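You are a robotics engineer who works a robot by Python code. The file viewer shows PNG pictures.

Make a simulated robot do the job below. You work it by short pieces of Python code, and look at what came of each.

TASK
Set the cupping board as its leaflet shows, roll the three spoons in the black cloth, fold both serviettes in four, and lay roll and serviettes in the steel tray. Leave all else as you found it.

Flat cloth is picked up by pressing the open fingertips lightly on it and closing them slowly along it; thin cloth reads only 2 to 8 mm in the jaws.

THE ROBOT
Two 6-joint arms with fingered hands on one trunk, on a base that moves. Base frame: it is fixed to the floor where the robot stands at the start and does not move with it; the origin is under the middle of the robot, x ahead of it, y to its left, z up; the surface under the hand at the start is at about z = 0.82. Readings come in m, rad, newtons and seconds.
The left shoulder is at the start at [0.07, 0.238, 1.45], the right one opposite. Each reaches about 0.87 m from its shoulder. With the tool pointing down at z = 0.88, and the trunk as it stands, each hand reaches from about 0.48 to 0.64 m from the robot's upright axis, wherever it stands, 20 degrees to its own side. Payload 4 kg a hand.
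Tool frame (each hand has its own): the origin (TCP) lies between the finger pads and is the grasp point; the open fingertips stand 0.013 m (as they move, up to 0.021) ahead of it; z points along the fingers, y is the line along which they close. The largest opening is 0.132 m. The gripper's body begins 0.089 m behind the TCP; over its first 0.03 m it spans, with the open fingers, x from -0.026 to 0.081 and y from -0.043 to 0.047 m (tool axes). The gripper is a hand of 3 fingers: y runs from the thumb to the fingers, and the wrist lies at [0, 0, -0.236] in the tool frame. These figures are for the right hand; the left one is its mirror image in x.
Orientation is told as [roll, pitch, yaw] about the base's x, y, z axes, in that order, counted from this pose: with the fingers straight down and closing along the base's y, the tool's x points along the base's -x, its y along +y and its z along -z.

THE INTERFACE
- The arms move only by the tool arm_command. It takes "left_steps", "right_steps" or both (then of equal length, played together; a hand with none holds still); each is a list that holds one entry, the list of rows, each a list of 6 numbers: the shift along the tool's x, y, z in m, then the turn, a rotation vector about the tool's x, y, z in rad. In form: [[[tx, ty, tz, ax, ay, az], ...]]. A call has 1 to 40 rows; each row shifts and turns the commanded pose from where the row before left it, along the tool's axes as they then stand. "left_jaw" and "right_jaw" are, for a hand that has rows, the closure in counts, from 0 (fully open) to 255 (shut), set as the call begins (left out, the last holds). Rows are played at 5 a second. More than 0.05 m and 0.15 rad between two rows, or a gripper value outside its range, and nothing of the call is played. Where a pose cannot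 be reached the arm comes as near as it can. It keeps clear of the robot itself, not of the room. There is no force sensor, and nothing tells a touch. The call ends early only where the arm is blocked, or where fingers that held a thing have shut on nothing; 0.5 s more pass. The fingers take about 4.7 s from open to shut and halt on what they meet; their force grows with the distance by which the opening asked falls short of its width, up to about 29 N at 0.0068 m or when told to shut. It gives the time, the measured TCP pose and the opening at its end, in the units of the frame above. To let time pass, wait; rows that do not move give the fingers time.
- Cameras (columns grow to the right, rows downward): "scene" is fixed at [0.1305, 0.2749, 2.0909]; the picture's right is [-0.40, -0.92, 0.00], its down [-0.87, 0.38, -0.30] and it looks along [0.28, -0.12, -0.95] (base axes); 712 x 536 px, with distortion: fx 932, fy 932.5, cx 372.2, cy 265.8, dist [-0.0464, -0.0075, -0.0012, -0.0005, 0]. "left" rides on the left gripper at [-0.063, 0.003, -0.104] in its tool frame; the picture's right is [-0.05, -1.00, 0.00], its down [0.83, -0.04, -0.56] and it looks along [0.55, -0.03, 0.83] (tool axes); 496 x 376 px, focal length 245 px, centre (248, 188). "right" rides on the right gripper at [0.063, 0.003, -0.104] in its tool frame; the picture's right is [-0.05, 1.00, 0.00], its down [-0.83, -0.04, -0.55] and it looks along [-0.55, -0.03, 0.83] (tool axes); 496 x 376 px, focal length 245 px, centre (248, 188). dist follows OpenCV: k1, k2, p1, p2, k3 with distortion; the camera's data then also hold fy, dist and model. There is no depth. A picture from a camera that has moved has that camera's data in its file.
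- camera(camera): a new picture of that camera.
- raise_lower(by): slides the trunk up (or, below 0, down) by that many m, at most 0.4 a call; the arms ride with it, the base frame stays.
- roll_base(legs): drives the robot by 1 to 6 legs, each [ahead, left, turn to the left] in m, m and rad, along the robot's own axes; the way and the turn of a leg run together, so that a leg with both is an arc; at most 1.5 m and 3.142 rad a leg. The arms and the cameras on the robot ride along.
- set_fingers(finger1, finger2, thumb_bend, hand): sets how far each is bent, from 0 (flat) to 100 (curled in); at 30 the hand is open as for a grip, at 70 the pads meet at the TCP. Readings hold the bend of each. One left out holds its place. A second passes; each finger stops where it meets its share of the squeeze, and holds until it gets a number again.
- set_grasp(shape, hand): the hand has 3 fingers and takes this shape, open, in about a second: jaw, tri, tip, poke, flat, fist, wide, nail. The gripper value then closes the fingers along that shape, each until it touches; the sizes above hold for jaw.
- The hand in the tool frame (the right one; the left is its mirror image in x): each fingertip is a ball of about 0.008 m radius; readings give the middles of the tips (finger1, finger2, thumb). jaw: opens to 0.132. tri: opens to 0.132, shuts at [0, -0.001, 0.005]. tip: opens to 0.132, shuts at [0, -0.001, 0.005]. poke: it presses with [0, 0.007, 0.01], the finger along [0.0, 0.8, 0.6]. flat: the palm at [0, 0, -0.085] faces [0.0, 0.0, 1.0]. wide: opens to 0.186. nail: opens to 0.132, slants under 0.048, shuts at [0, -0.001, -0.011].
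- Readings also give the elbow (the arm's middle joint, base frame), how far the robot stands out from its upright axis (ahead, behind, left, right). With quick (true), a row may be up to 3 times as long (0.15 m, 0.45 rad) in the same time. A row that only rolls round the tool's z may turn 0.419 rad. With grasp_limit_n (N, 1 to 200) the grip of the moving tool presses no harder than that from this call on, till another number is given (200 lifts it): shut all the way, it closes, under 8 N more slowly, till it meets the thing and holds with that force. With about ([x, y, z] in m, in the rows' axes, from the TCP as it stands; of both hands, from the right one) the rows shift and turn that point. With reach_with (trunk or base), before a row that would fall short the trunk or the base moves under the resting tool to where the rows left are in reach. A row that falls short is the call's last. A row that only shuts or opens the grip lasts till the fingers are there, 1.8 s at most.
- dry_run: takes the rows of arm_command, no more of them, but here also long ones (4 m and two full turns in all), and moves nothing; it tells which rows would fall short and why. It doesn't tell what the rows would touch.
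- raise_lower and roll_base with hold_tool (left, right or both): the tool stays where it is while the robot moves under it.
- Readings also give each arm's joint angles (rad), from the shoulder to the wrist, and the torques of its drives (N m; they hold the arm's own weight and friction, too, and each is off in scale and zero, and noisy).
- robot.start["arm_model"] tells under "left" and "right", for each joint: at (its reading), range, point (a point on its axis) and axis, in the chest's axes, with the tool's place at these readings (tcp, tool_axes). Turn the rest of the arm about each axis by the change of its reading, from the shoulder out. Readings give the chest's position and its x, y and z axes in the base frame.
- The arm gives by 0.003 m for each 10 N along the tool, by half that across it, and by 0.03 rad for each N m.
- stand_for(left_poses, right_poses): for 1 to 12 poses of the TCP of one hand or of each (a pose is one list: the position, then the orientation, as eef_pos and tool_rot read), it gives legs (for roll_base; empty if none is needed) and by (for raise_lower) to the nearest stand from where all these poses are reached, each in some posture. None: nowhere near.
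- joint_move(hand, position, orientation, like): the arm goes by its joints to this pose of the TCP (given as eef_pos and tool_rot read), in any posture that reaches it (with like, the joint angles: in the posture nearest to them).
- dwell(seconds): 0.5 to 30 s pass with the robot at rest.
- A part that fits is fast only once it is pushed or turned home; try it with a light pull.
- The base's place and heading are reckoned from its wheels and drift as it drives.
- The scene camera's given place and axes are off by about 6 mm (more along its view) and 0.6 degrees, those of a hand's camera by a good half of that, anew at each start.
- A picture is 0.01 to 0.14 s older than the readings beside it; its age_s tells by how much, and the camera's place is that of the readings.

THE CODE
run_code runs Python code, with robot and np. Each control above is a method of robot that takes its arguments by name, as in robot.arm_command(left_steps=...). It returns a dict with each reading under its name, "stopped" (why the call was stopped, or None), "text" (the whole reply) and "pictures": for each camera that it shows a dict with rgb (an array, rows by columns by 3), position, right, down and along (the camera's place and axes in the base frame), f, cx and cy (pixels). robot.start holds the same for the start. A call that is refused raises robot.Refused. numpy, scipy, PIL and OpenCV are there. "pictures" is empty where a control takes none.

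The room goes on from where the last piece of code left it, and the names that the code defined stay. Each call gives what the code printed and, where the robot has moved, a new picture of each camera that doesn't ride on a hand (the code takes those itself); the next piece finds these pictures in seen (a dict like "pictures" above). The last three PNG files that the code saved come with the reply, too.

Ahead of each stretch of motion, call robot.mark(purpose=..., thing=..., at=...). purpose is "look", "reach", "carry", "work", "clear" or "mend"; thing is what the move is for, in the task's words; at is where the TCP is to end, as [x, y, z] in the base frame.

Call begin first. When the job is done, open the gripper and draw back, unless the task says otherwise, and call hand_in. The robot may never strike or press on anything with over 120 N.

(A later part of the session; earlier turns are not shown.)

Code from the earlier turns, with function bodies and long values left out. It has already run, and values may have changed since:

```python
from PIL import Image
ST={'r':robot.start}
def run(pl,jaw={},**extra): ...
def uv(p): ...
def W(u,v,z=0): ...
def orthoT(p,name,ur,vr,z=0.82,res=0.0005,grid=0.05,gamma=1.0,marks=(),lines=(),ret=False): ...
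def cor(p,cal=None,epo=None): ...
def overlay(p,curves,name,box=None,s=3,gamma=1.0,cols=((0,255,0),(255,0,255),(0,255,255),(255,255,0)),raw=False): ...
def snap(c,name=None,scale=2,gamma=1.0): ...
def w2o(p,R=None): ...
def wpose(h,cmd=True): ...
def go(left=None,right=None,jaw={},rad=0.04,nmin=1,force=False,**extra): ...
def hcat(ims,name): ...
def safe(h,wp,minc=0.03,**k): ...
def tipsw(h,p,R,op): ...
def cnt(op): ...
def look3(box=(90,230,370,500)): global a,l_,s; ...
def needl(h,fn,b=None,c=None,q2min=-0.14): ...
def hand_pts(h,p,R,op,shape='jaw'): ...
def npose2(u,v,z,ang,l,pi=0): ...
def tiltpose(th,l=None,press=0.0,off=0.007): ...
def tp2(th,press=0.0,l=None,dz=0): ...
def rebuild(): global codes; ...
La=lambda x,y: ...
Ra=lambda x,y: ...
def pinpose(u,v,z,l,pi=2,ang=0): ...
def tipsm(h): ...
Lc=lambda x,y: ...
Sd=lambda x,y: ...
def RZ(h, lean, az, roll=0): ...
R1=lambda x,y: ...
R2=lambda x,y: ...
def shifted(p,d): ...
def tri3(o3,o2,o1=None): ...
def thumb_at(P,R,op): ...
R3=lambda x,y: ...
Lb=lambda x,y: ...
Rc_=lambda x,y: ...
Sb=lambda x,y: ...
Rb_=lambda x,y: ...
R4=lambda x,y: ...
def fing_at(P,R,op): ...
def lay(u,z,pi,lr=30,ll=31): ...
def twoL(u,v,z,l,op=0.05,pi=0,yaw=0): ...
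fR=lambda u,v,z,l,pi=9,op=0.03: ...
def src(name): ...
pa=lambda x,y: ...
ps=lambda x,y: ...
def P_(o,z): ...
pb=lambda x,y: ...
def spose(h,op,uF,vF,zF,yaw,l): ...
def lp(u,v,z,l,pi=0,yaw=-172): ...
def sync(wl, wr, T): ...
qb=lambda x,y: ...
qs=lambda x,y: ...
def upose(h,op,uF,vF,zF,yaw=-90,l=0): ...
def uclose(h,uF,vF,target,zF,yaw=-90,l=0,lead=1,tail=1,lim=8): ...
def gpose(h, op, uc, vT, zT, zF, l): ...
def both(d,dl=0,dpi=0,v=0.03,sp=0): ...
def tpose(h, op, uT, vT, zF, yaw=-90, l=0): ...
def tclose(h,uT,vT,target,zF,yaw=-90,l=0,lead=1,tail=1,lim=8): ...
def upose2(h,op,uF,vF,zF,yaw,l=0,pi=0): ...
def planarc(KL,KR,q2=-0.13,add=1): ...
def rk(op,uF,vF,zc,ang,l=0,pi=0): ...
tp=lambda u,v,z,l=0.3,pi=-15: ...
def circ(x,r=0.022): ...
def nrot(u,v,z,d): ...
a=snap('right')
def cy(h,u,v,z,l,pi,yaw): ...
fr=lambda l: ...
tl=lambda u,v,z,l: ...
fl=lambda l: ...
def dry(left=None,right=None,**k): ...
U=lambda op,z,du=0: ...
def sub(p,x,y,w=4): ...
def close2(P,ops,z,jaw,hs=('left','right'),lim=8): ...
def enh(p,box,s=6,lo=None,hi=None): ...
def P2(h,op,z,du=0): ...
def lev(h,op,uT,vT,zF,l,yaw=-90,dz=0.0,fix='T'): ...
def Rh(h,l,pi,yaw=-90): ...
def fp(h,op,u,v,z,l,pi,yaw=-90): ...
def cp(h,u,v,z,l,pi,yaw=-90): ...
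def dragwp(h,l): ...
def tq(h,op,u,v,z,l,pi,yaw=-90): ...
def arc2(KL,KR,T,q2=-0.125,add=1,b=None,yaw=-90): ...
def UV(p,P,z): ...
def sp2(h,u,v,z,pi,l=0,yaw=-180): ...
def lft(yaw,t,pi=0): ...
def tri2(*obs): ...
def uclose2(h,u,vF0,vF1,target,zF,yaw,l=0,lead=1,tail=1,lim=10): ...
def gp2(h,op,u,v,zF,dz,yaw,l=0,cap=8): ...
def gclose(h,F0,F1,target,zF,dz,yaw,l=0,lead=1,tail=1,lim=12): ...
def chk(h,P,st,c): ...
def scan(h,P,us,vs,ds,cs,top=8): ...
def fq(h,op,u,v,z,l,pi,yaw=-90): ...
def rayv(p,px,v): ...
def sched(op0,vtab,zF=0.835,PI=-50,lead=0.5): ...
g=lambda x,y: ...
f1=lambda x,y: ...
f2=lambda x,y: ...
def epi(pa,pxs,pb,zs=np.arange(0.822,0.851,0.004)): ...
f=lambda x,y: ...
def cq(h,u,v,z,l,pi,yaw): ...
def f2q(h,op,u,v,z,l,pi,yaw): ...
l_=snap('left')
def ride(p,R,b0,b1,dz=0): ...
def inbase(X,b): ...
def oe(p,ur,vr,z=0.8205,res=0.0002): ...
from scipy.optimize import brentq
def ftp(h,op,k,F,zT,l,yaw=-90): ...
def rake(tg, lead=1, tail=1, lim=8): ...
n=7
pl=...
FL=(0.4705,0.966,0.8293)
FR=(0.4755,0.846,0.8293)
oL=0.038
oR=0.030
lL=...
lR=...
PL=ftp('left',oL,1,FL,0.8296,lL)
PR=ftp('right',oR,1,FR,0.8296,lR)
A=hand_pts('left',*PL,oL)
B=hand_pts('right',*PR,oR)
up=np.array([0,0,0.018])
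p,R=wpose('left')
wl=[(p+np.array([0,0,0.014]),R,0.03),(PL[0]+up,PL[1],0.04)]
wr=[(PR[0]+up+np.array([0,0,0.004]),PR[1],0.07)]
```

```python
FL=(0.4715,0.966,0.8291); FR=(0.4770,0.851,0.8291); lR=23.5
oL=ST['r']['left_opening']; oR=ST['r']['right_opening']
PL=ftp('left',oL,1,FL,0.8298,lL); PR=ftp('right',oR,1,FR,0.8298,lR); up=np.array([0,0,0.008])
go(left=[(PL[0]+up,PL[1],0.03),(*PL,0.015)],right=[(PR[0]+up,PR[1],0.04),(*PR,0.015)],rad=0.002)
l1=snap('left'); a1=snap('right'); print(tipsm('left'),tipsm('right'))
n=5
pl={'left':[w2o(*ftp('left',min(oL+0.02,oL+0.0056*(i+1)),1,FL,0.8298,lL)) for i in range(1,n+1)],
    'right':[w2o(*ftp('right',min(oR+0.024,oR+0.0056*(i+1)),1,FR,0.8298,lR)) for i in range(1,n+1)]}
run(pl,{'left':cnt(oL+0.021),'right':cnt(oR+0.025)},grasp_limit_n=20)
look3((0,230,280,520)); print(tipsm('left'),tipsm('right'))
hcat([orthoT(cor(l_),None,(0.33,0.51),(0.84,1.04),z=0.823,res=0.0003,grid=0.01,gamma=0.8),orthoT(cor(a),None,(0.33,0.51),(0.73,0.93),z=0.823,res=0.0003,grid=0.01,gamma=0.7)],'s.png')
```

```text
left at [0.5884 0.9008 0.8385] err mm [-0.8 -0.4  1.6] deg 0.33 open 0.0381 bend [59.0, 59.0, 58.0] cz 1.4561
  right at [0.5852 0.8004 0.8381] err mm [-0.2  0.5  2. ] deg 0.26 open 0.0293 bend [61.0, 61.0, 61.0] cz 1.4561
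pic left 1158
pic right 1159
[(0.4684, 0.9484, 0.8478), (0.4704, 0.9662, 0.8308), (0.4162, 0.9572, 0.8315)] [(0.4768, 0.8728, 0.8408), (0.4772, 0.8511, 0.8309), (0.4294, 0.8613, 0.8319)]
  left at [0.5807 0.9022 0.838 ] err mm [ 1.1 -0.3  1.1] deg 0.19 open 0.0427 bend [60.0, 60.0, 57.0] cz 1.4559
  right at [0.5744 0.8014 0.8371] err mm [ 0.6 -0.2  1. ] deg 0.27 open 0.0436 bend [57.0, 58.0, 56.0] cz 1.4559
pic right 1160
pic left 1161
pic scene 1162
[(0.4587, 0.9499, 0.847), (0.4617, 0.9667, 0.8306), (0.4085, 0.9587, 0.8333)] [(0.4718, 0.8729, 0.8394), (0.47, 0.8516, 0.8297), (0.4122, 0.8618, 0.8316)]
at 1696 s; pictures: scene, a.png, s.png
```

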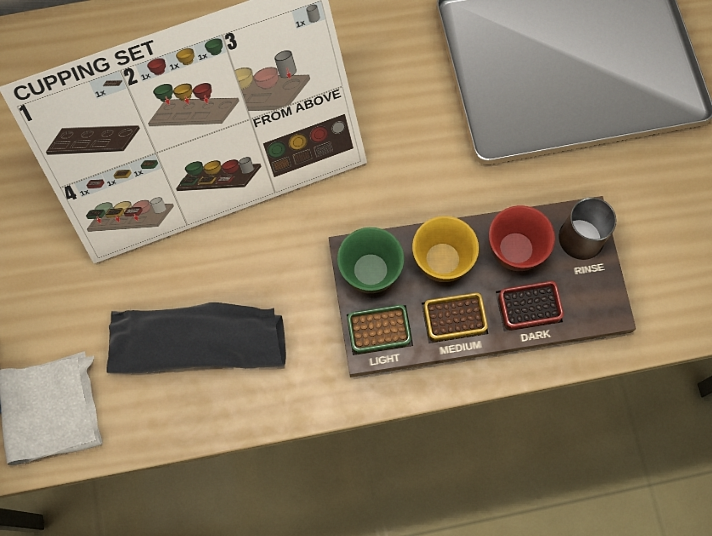

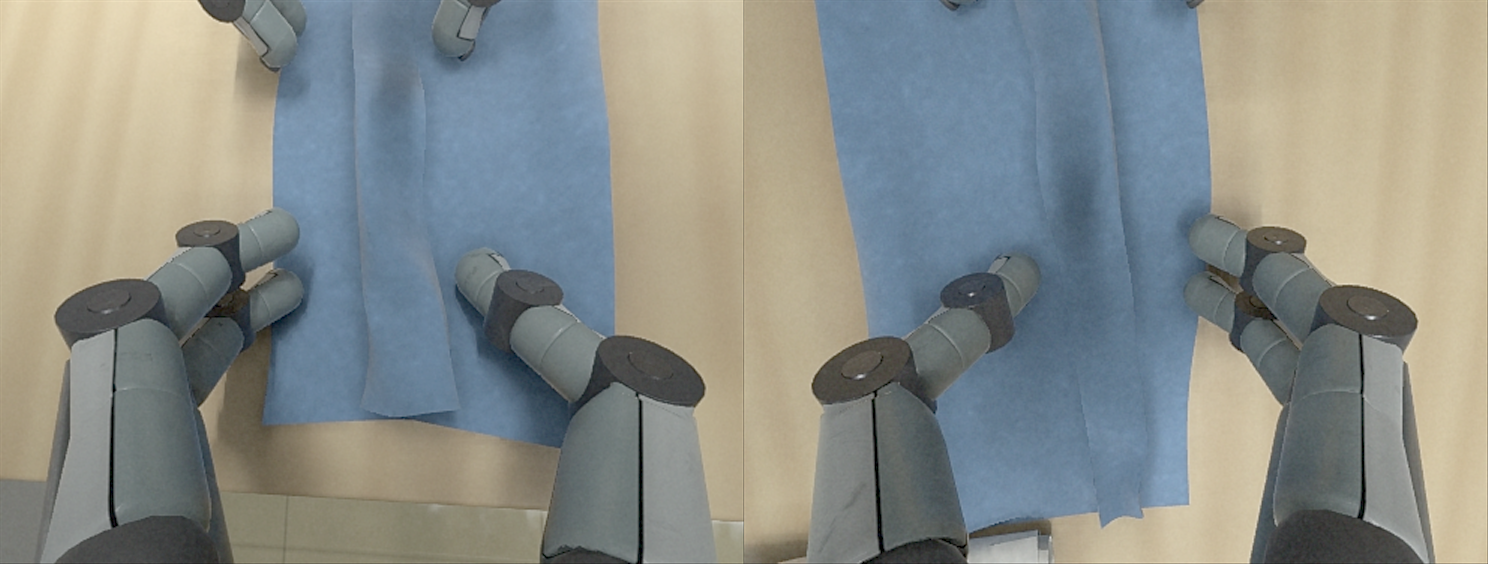

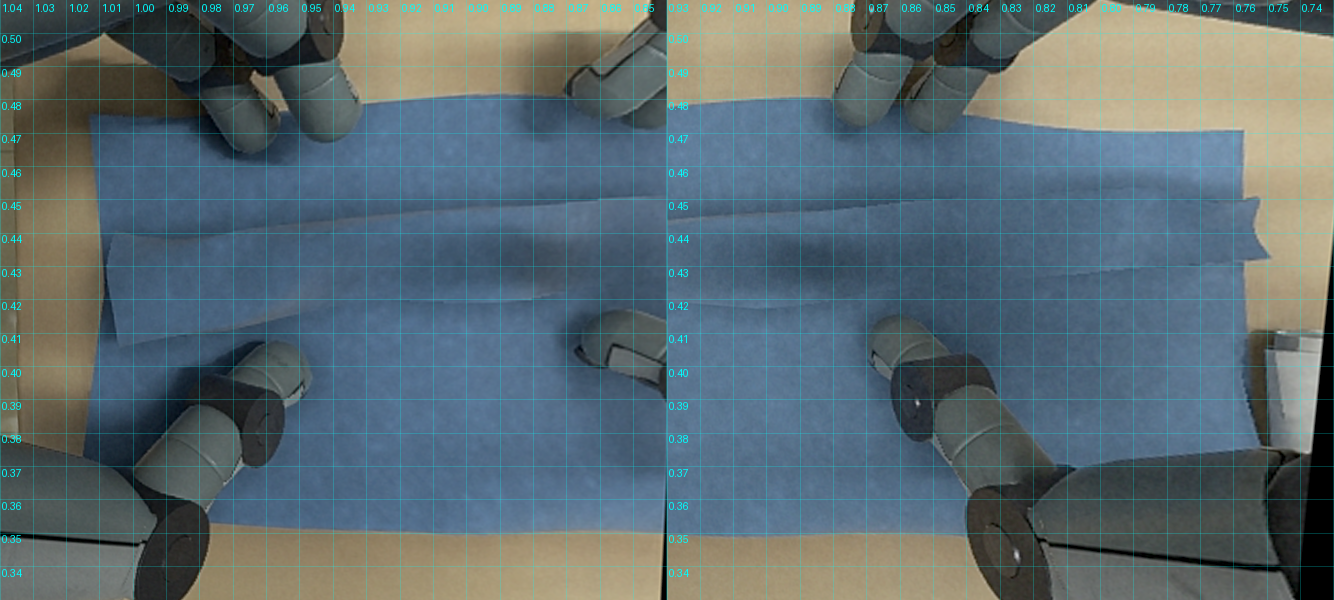

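```python
def ttp(h,op,k,Tp,zF,l,yaw=-90):
    def g(pi):
        T=tipsw(h,np.zeros(3),Rh(h,l,pi,yaw),op); return Tp[2]+T[k][2]-T[2][2]-zF
    pi=brentq(g,-40,40); R=Rh(h,l,pi,yaw); T=tipsw(h,np.zeros(3),R,op); return W(*Tp)-T[2],R
TL=(0.370,0.956,0.8296); TR=(0.376,0.826,0.8296); oL=0.033; oR=0.039; zF=0.8306
lL=max(needl('left',lambda l:ttp('left',o,1,TL,zF,l),q2min=-0.135) for o in (oL,0.1))+1
lR=max(needl('right',lambda l:ttp('right',o,1,TR,zF,l),q2min=-0.135) for o in (oR,0.1))+1
PL=ttp('left',oL,1,TL,zF,lL); PR=ttp('right',oR,1,TR,zF,lR); print(lL,lR)
for h,P,o in (('left',PL,oL),('right',PR,oR)): print([(uv(t).round(4).tolist(),round(float(t[2]),4)) for t in tipsw(h,*P,o)],hand_pts(h,*P,o)[:,2].min())
def hop(h,P,hz=0.016,end=0.012):
    p,R=wpose(h); return [(p+np.array([0,0,hz]),R,0.04),(P[0]+np.array([0,0,hz]),P[1],0.06),(P[0]+np.array([0,0,end]),P[1],0.03)]
p,R=wpose('left'); q,S=wpose('right'); up=np.array([0,0,0.016])
go(left=[(p+up,R,0.05)],right=[(q+up,S,0.05)])
go(left=[(PL[0]+up,PL[1],0.05)],right=[(PR[0]+up,PR[1],0.06)],jaw={'left':cnt(oL),'right':cnt(oR)},nmin=6)
look3((0,230,280,520)); print(tipsm('left'),tipsm('right'))
hcat([orthoT(cor(l_),None,(0.33,0.51),(0.84,1.04),z=0.826,res=0.0003,grid=0.01,gamma=0.8),orthoT(cor(a),None,(0.33,0.51),(0.73,0.93),z=0.826,res=0.0003,grid=0.01,gamma=0.7)],'s.png')
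```

```text
44.0 15.0
[([0.4175, 0.9468], 0.847), ([0.4208, 0.9641], 0.8306), ([0.37, 0.956], 0.8296)] 0.829230366623766
[([0.4316, 0.8378], 0.8368), ([0.4321, 0.8146], 0.8306), ([0.376, 0.826], 0.8296)] 0.8289170351591049
  left at [0.579  0.9029 0.8528] err mm [-0.6  0.4 -0.1] deg 0.11 open 0.0594 bend [52.0, 52.0, 52.0] cz 1.4559
  right at [0.5738 0.802  0.8523] err mm [-0.   0.4  0.2] deg 0.19 open 0.0543 bend [54.0, 53.0, 53.0] cz 1.4559
  left at [0.5402 0.9061 0.8537] err mm [-0.6 -0.2  0.2] deg 0.30 open 0.0328 bend [60.0, 60.0, 60.0] cz 1.4559
  right at [0.5311 0.772  0.8525] err mm [-0.1 -0.3  0.4] deg 0.31 open 0.0392 bend [58.0, 59.0, 58.0] cz 1.4559
pic right 1163
pic left 1164
pic scene 1165
[(0.4168, 0.9468, 0.8628), (0.42, 0.9643, 0.8465), (0.3697, 0.9558, 0.8457)] [(0.4308, 0.8373, 0.8539), (0.4317, 0.8151, 0.847), (0.3766, 0.8253, 0.8463)]
at 1699 s; pictures: scene, a.png, s.png
```

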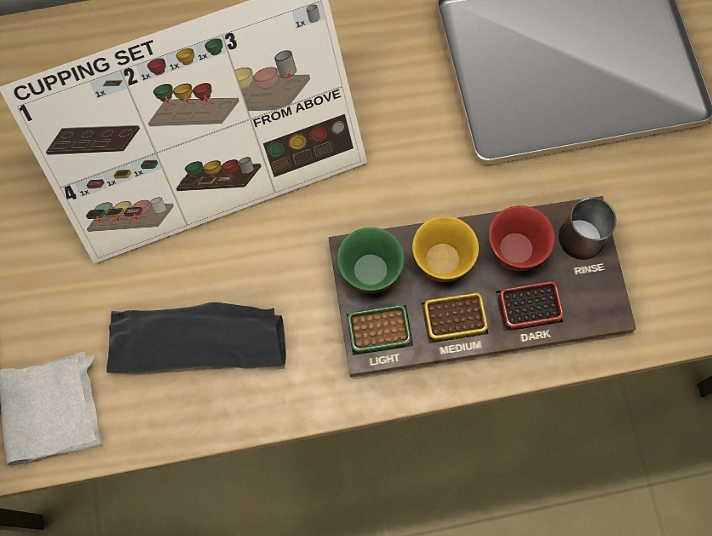

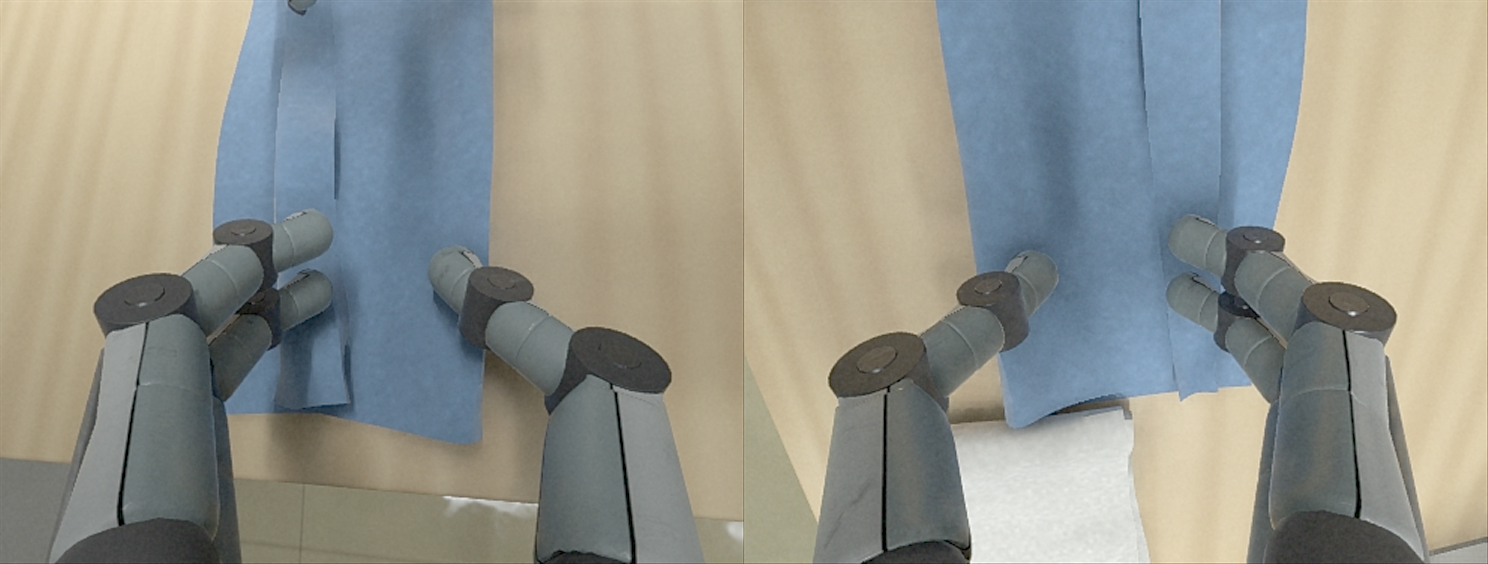

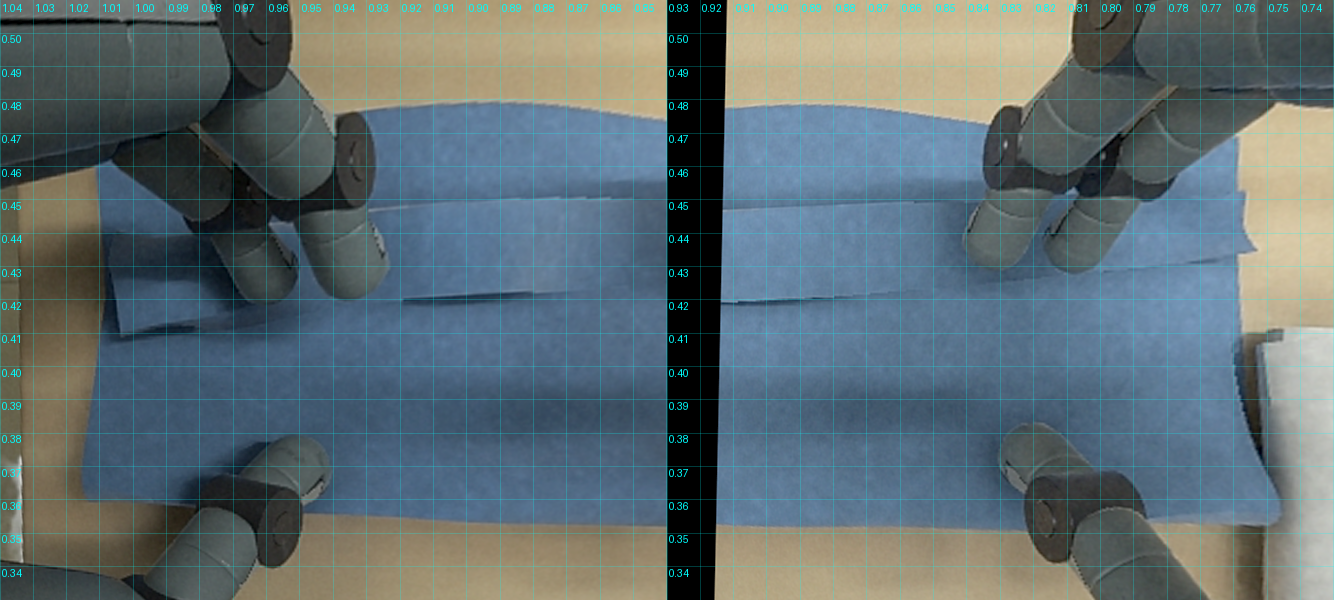

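```python
TL=(0.371,0.956,0.8296); oL=ST['r']['left_opening']; oR=ST['r']['right_opening']
PL=ttp('left',oL,1,TL,zF,lL); PR=ttp('right',oR,1,TR,zF,lR); up=np.array([0,0,0.007])
go(left=[(PL[0]+up,PL[1],0.03),(*PL,0.015)],right=[(PR[0]+up,PR[1],0.03),(*PR,0.015)],rad=0.002)
print(tipsm('left'),tipsm('right'))
def spread(oL,oR,dL,dR,tail=3,lag=0):
    n=int(np.ceil(max(dL,dR)/0.0056))+tail
    pl={'left':[w2o(*ttp('left',min(oL+dL,oL+0.0056*max(0,i-lag)),1,TL,zF,lL)) for i in range(1,n+1)],
        'right':[w2o(*ttp('right',min(oR+dR,oR+0.0056*max(0,i-lag)),1,TR,zF,lR)) for i in range(1,n+1)]}
    return run(pl,{'left':cnt(oL+dL+0.001),'right':cnt(oR+dR+0.001)})
spread(oL,oR,0.038,0.030)
look3((0,230,280,520)); print(tipsm('left'),tipsm('right'))
hcat([orthoT(cor(l_),None,(0.33,0.51),(0.84,1.04),z=0.826,res=0.0003,grid=0.01,gamma=0.8),orthoT(cor(a),None,(0.33,0.51),(0.73,0.93),z=0.826,res=0.0003,grid=0.01,gamma=0.7)],'s.png')
```

```text
left at [0.5411 0.9062 0.8395] err mm [-0.6  0.   2. ] deg 0.41 open 0.0328 bend [60.0, 60.0, 60.0] cz 1.4561
  right at [0.5305 0.7727 0.8375] err mm [-0.8  0.4  1.4] deg 0.31 open 0.0394 bend [58.0, 59.0, 58.0] cz 1.4561
[(0.4177, 0.947, 0.8486), (0.4209, 0.9644, 0.8323), (0.3706, 0.9561, 0.8315)] [(0.4301, 0.8379, 0.8389), (0.431, 0.8157, 0.832), (0.3744, 0.8264, 0.8308)]
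  left at [0.5596 0.9035 0.8387] err mm [-1.4  0.1  1.1] deg 0.59 open 0.0684 bend [48.0, 48.0, 50.0] cz 1.4559
  right at [0.5456 0.7705 0.8371] err mm [-0.7  0.4  1. ] deg 0.14 open 0.0689 bend [49.0, 49.0, 49.0] cz 1.4559
pic right 1166
pic left 1167
pic scene 1168
[(0.4566, 0.9468, 0.8477), (0.4581, 0.9649, 0.831), (0.3719, 0.9549, 0.8318)] [(0.4613, 0.8387, 0.8379), (0.4619, 0.8145, 0.8318), (0.3765, 0.8263, 0.8307)]
at 1702 s; pictures: scene, a.png, s.png
```

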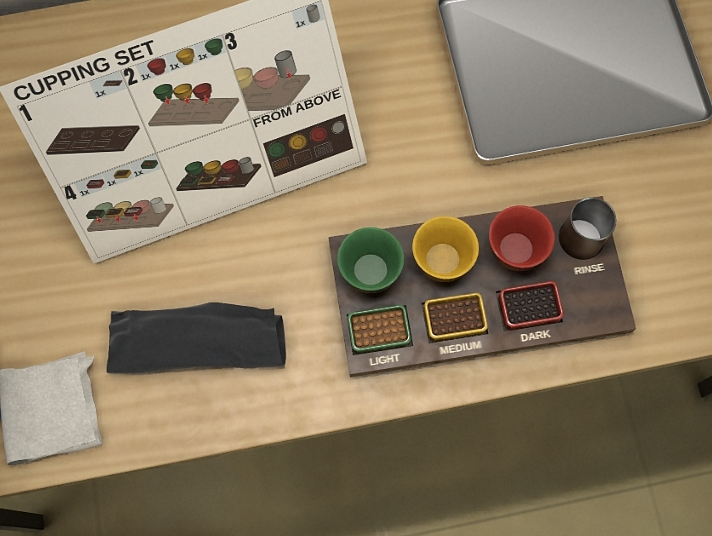

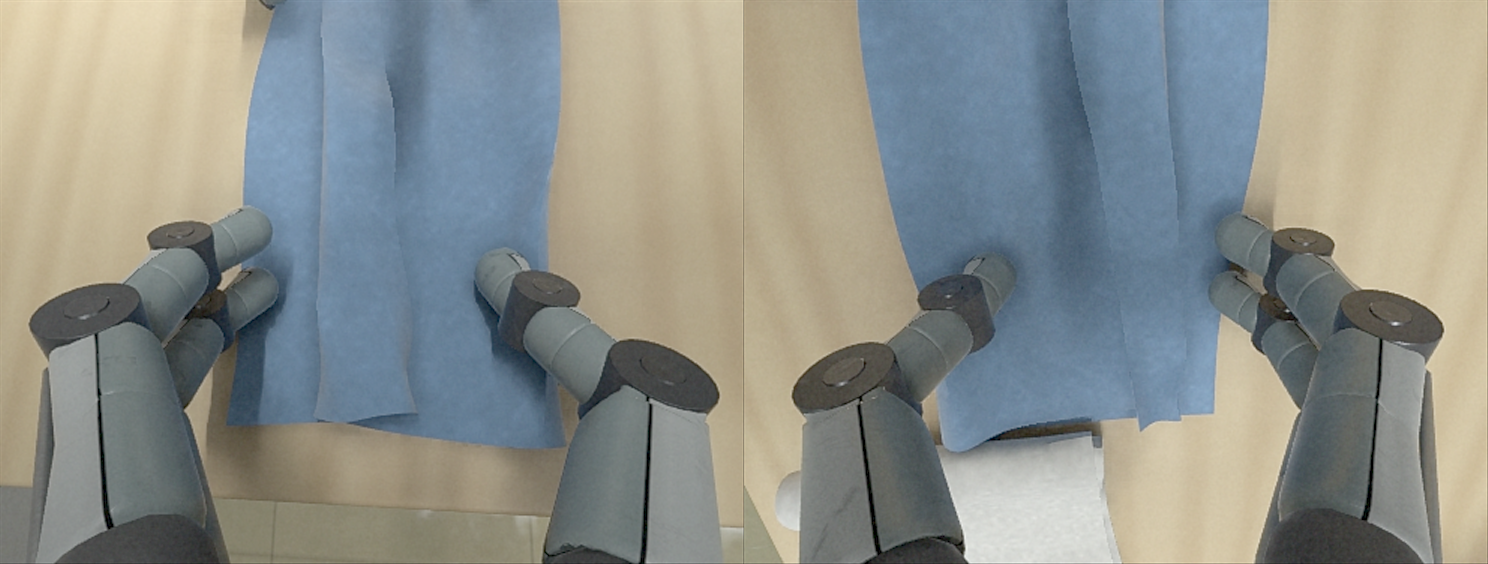

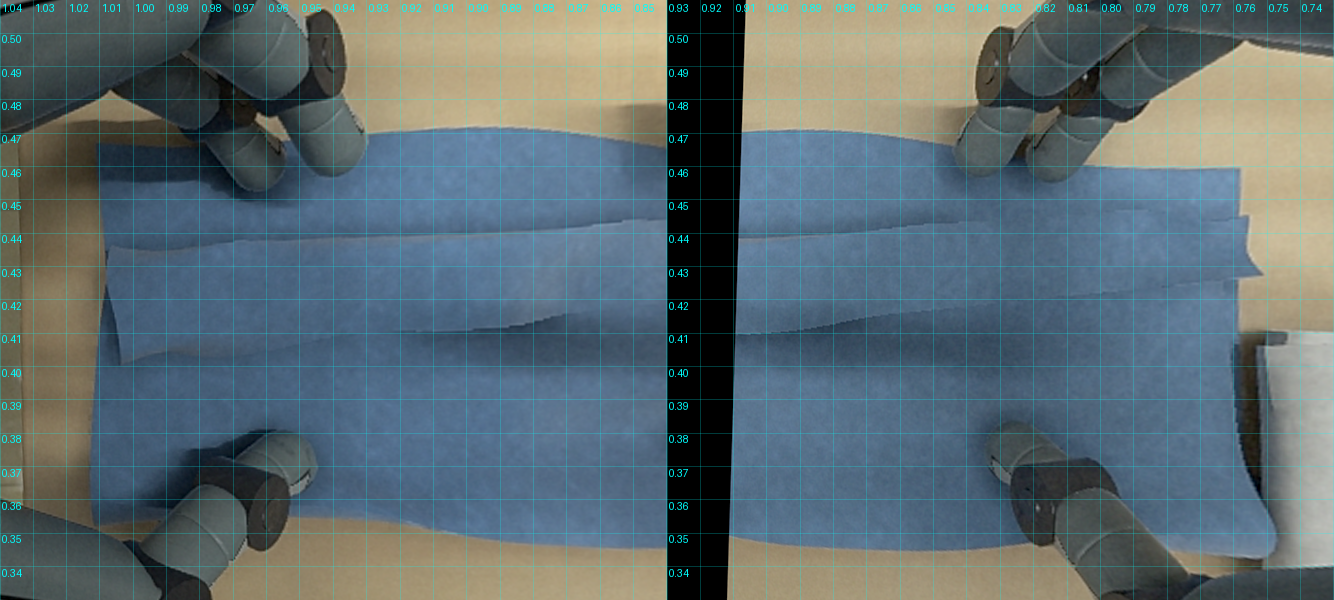

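```python
oR=ST['r']['right_opening']; p,R=wpose('right')
op=0.045; PI=-16
T=lambda u,v,z,pi=PI,l=1: tq('right',op,u,v,z,l,pi)
wr=[(p+np.array([0,0,0.016]),R,0.05),(*T(0.410,0.768,0.848),0.07),(*T(0.411,0.766,0.8318),0.025)]
safe('right',wr,0.03,op=op,rad=0.006); go(right=wr,rad=0.006,jaw={'right':cnt(op)})
a1=snap('right'); print(tipsm('right'))
wr=[(*T(0.422,0.766,0.8316),0.015),(*T(0.428,0.769,0.8316),0.012)]
go(right=wr,rad=0.002)
a2=snap('right'); print(tipsm('right'))
hcat([overlay(k,[],None,box=(130,90,310,270),s=4.2,gamma=0.7) for k in (a1,a2)],'s.png')
```

```text
right rows 9 margin 0.04 leaflet (0.156, 'f1', [0.44, 0.766])
  right at [0.5574 0.7087 0.8448] err mm [-1.1 -0.1  0.3] deg 0.40 open 0.044 bend [57.0, 57.0, 56.0] cz 1.4559
pic right 1169
[(0.4692, 0.7784, 0.8476), (0.4697, 0.7541, 0.847), (0.4086, 0.7652, 0.8324)]
  right at [0.5751 0.7094 0.8448] err mm [-0.6  0.1  0.5] deg 0.40 open 0.044 bend [57.0, 57.0, 56.0] cz 1.4559
pic right 1170
[(0.4866, 0.7817, 0.8476), (0.4871, 0.7573, 0.847), (0.426, 0.7684, 0.8324)]
at 1706 s; pictures: scene, s.png
```

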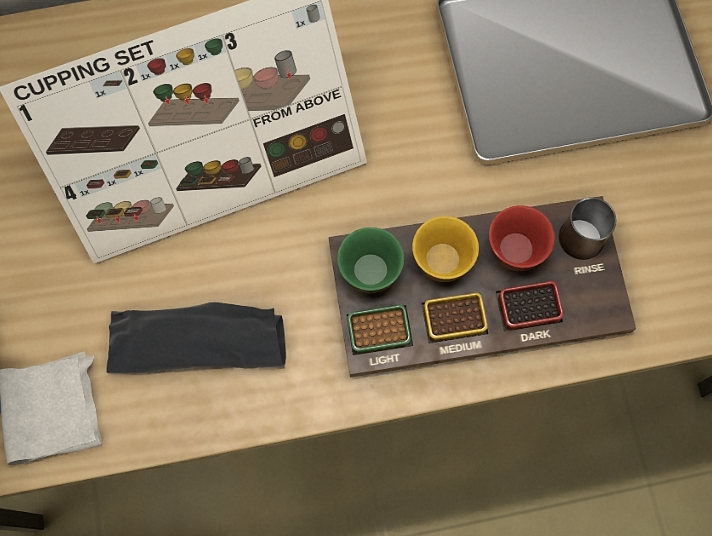

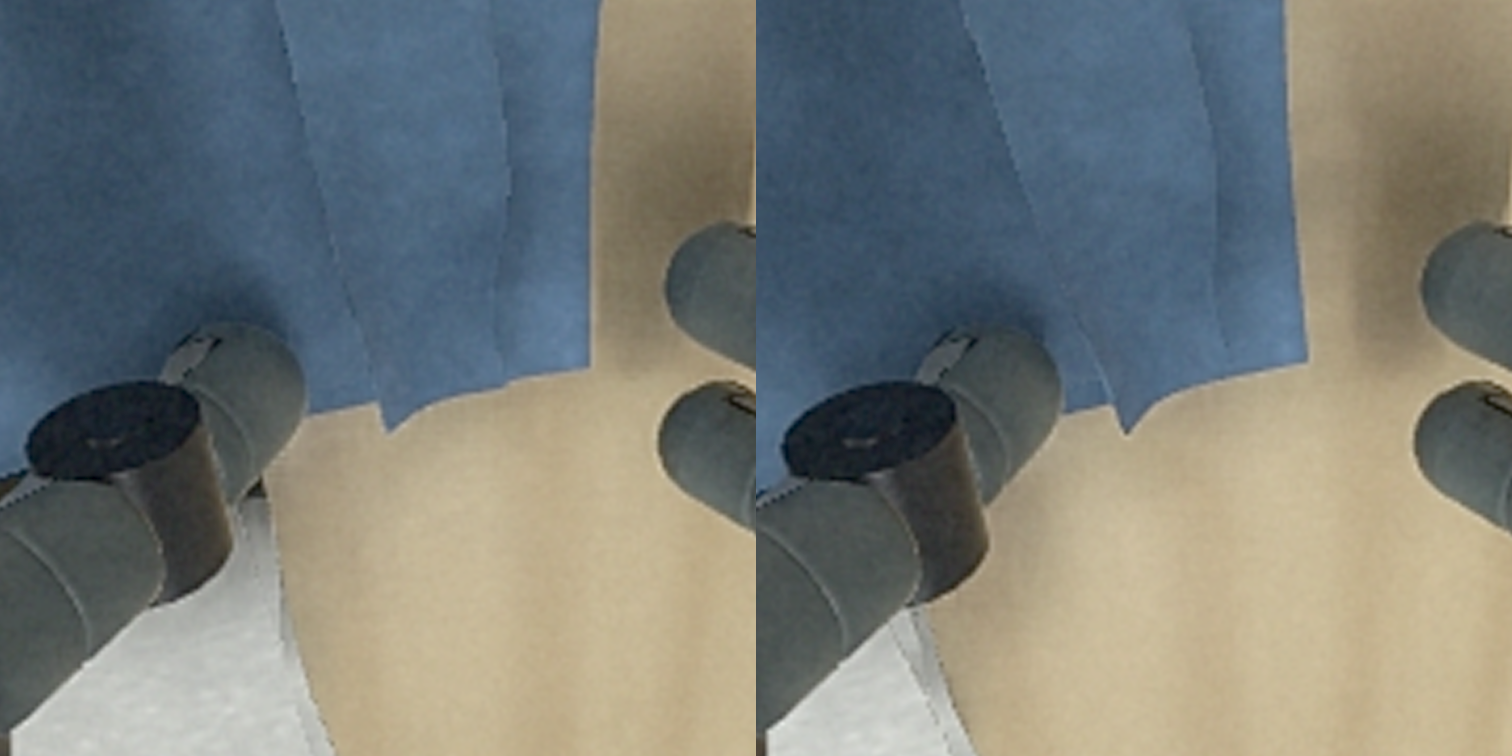

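```python
l_=snap('left'); a=a2
hcat([orthoT(cor(l_),None,(0.33,0.51),(0.84,1.04),z=0.823,res=0.0003,grid=0.01,gamma=0.8),orthoT(cor(a),None,(0.33,0.51),(0.73,0.93),z=0.823,res=0.0003,grid=0.01,gamma=0.7)],'s.png')
g=lambda x,y:(130+(x-756)/4.2,90+y/4.2)
print(UV(a,[g(1307,361)],0.8205),UV(a,[g(1228,372)],0.824),UV(a,[g(1127,435)],0.836),uv(cor(a)['position']),tipsm('left'))
```

```text
pic left 1171
[(0.473, 0.759)] [(0.46, 0.762)] [(0.444, 0.762)] [0.4324 0.8358] [(0.4589, 0.9468, 0.8486), (0.4605, 0.9649, 0.832), (0.3695, 0.9568, 0.8318)]
at 1706 s; pictures: s.png
```

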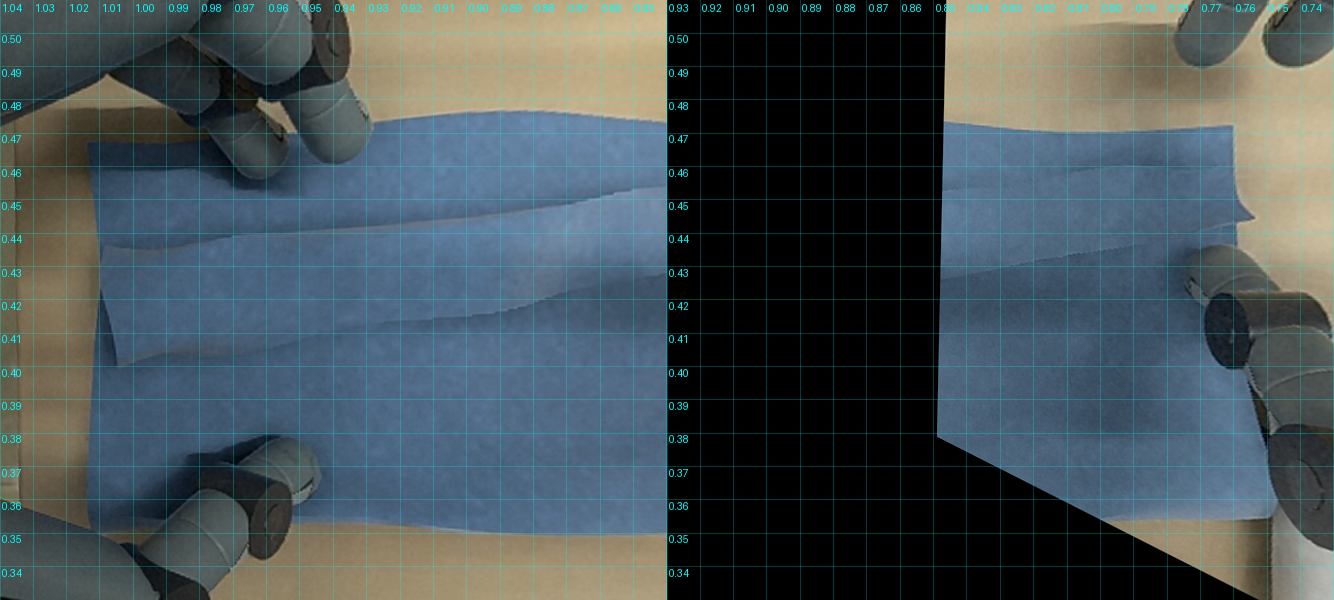

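```python
FR=(0.4700,0.778,0.8293); oR=0.028
P=ftp('right',oR,0,FR,0.8315,-1)
go(right=[(*ftp('right',oR,0,(0.4705,0.778,0.838),0.8345,-1),0.015),(*P,0.015)],jaw={'right':cnt(oR)},rad=0.002,nmin=6)
a1=snap('right'); print(tipsm('right'))
rake({'right':(0.012,0,(0.4700,0.778,0.8295),0.8310,0.8310,-1)},tail=3,lim=8)
a2=snap('right'); print(tipsm('right'))
hcat([overlay(k,[],None,box=(160,90,320,250),s=4.7,gamma=0.7) for k in (a1,a2)],'s.png')
```

```text
right at [0.5666 0.7078 0.8354] err mm [0.2 0.  0.3] deg 0.26 open 0.0275 bend [62.0, 62.0, 62.0] cz 1.4559
pic right 1172
[(0.4694, 0.7779, 0.8294), (0.4704, 0.7544, 0.8297), (0.4251, 0.7653, 0.8319)]
  right at [0.5735 0.707  0.8354] err mm [-0.8  0.4  0.5] deg 0.25 open 0.0092 bend [69.0, 69.0, 68.0] cz 1.4559
pic right 1173
[(0.4663, 0.7786, 0.8312), (0.4656, 0.7542, 0.8316), (0.4463, 0.7667, 0.8337)]
at 1710 s; pictures: scene, s.png
```

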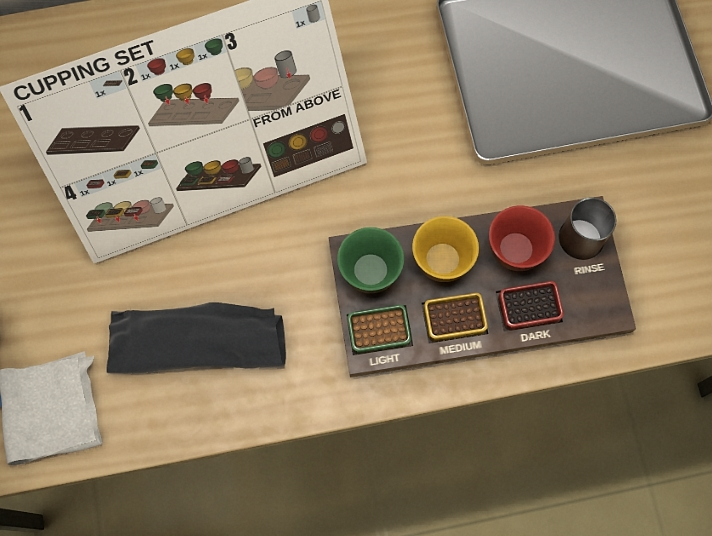

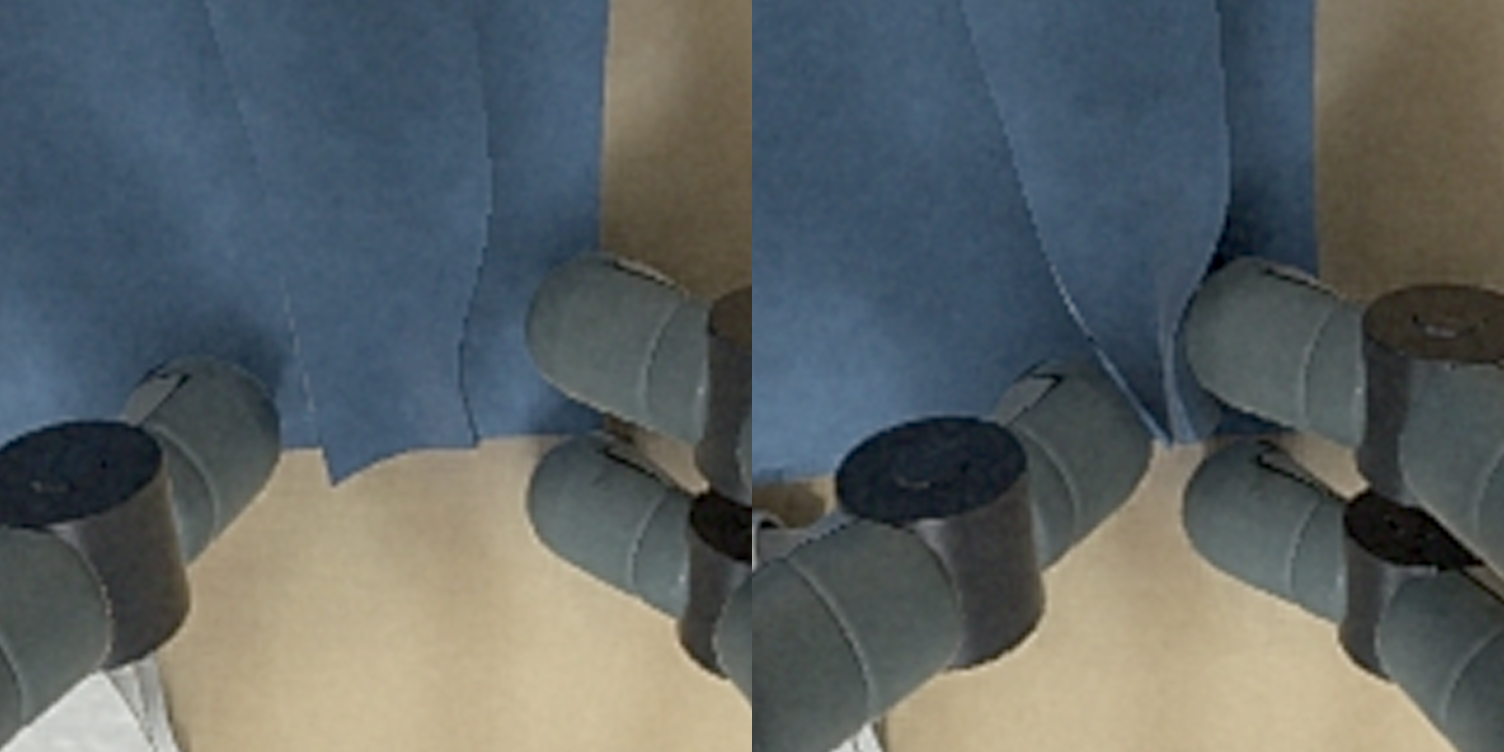

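```python
a1=snap('right')
pl={'right':[w2o(*ftp('right',o,0,(uF,0.7785,zF),zT,-1)) for o,uF,zF,zT in ((0.006,0.4700,0.8297,0.8308),(0.002,0.4695,0.8300,0.8306),(0.0,0.469,0.8302,0.8306),(0.0,0.469,0.8302,0.8306),(0.0,0.469,0.8302,0.8306))]}
run(pl,{'right':255},grasp_limit_n=10)
a2=snap('right'); print(tipsm('right'))
hcat([overlay(k,[],None,box=(190,110,300,220),s=6.8,gamma=0.65) for k in (a1,a2)],'s.png')
```

```text
pic right 1174
  right at [0.579  0.7065 0.8354] err mm [-0.   0.   0.3] deg 0.19 open 0.0046 bend [70.0, 72.0, 71.0] cz 1.4559
pic right 1175
[(0.4692, 0.7796, 0.8314), (0.4655, 0.7547, 0.8331), (0.4565, 0.7661, 0.8347)]
at 1711 s; pictures: scene, s.png
```

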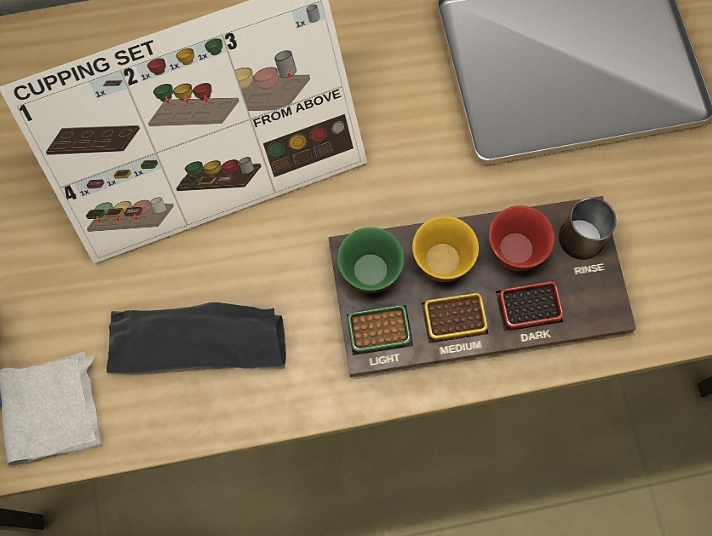

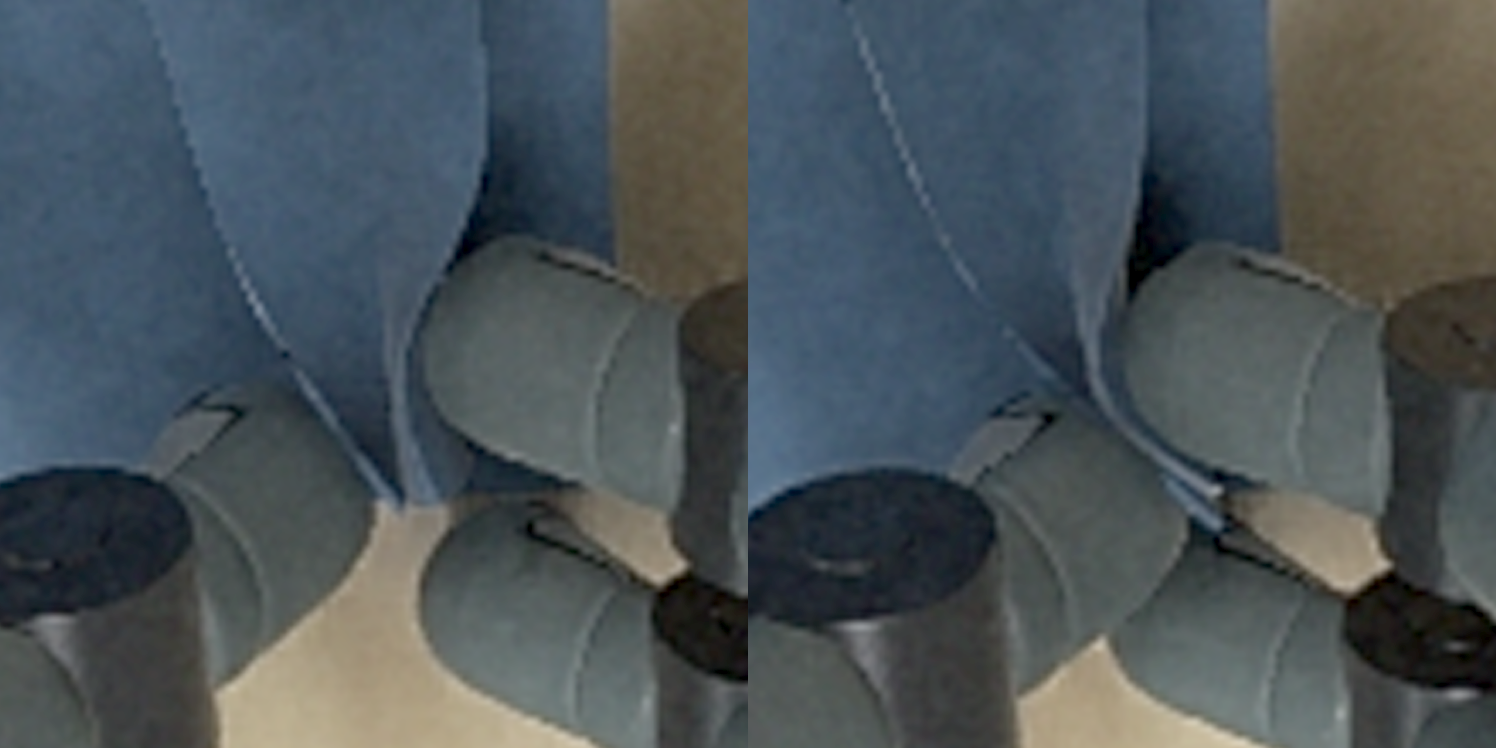

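```python
op=0.05; n=10; pl=[]
for i in range(1,n+1):
    o=min(op,0.0056*i); t=min(1,i/5)
    pl.append(w2o(*tq('right',o,0.454-0.012*t,0.7665,0.8325+0.0025*t,0,-18*t)))
run({'right':pl},{'right':cnt(op)})
look3((0,230,280,520)); print(tipsm('right'))
hcat([overlay(a,[],None,box=(150,40,350,240),s=3.8,gamma=0.65),orthoT(cor(a),None,(0.36,0.51),(0.73,0.88),z=0.823,res=0.0002,grid=0.01,gamma=0.7)],'s.png')
```

```text
right at [0.5908 0.7046 0.8497] err mm [-0.3 -0.   0.2] deg 0.25 open 0.0495 bend [55.0, 55.0, 55.0] cz 1.456
pic right 1176
pic left 1177
pic scene 1178
[(0.5058, 0.7789, 0.8538), (0.5059, 0.7548, 0.8541), (0.4417, 0.7664, 0.8354)]
at 1713 s; pictures: scene, a.png, s.png
```

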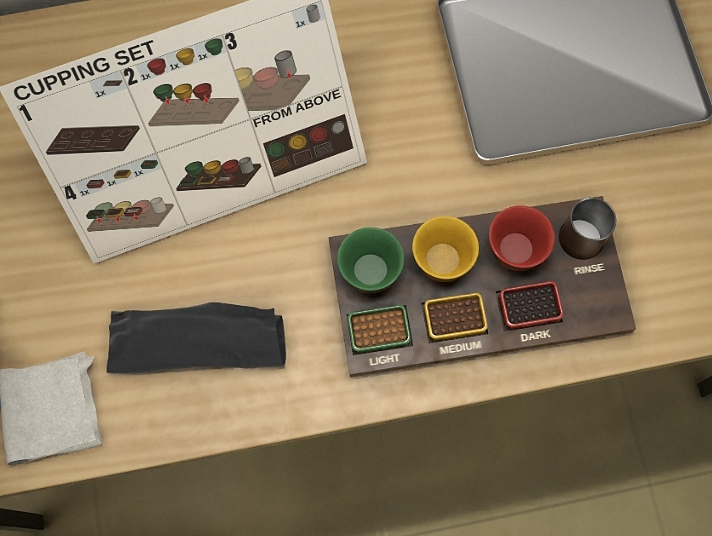

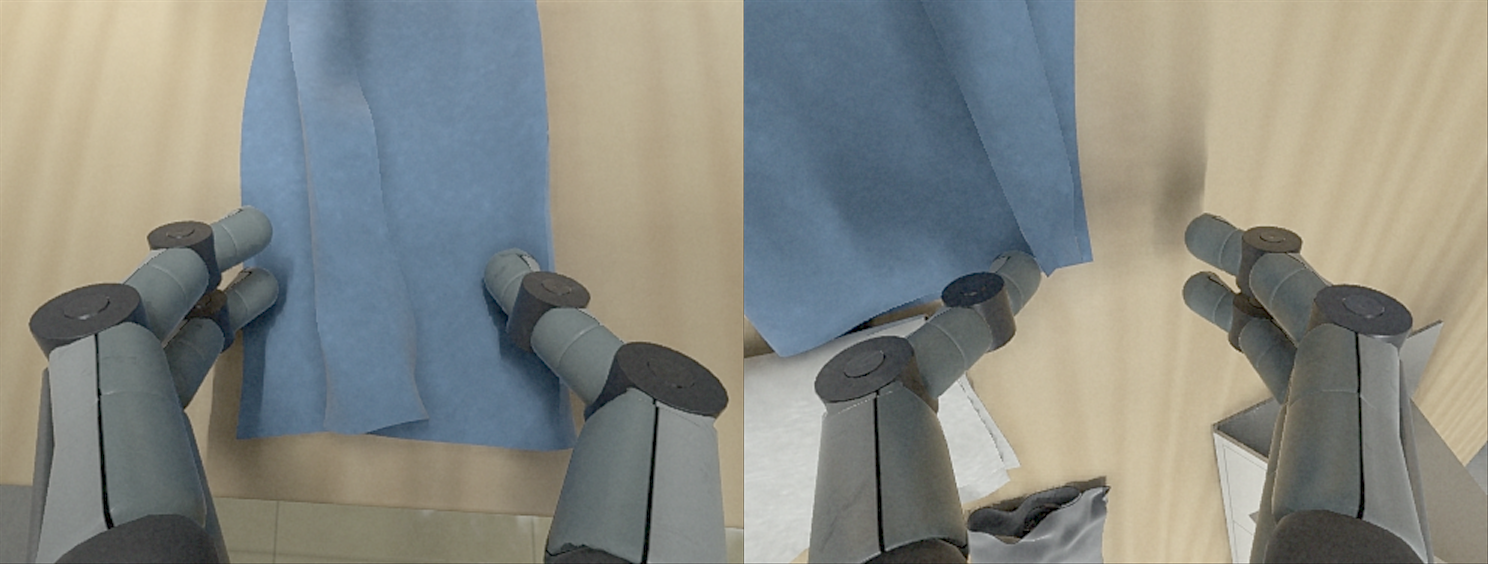

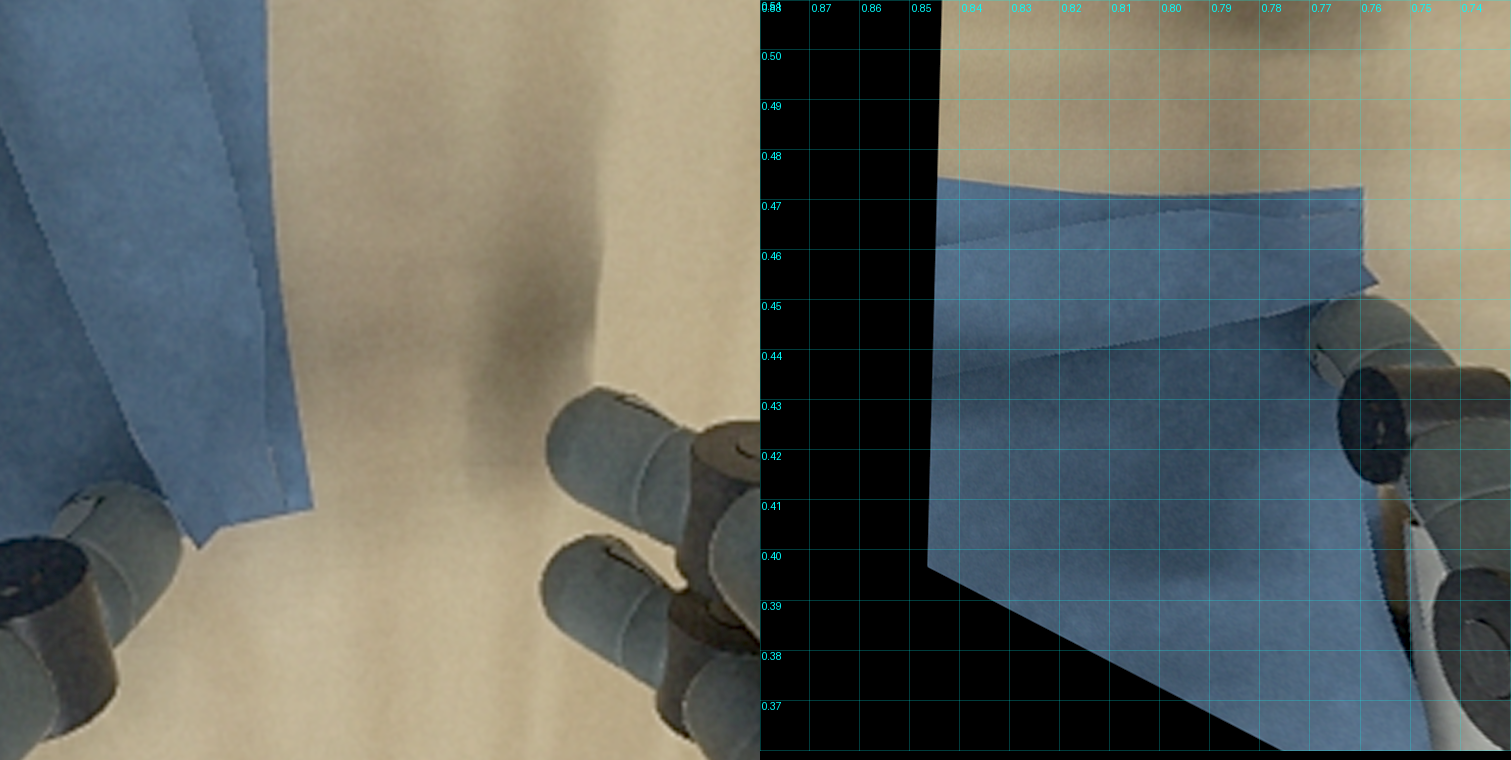

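```python
op=0.05
l=needl('right',lambda l:tq('right',op,0.40,0.872,0.836,l,-10),q2min=-0.135)+1; print(l)
lR=l
p,R=wpose('right')
wr=[(*tq('right',op,0.44,0.768,0.85,2,-15),0.05),(*tq('right',op,0.435,0.868,0.853,l,-6),0.09)]
safe('right',wr,0.03,op=op,rad=0.008); go(right=wr,rad=0.008)
a1=snap('right')
go(right=[(*tq('right',op,0.400,0.870,0.845,l,-10),0.05)])
look3((0,230,280,520)); a2=a; print(tipsm('right'))
A=oe(a1,(0.39,0.485),(0.80,0.94)); B=oe(a2,(0.39,0.485),(0.80,0.94)); C=oe(l_,(0.39,0.485),(0.83,0.97))
im=Image.new('RGB',(A.width*2,A.height*2)); im.paste(A,(0,0)); im.paste(B,(0,A.height)); im.paste(C,(A.width,0)); im.save('s.png')
print([(uv(cor(k)['position']),cor(k)['position'][2]) for k in (a1,a2,l_)])
```

```text
25.5
right rows 8 margin 0.06 leaflet (0.145, 'f1', [0.472, 0.767])
  right at [0.6001 0.8037 0.8611] err mm [-0.7 -0.2  0.8] deg 0.15 open 0.0495 bend [55.0, 55.0, 55.0] cz 1.4559
pic right 1179
  right at [0.5652 0.8107 0.855 ] err mm [-0.7 -0.3  0.4] deg 0.21 open 0.0495 bend [55.0, 55.0, 55.0] cz 1.456
pic right 1180
pic left 1181
pic scene 1182
[(0.4646, 0.8816, 0.8603), (0.4664, 0.8598, 0.8503), (0.3994, 0.8697, 0.8456)]
[(array([0.4601, 0.8836]), np.float64(0.985118350548269)), (array([0.4162, 0.8851]), np.float64(0.9782069583094264)), (array([0.4087, 0.9834]), np.float64(0.9583286819484312))]
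at 1716 s; pictures: scene, a.png, s.png
```

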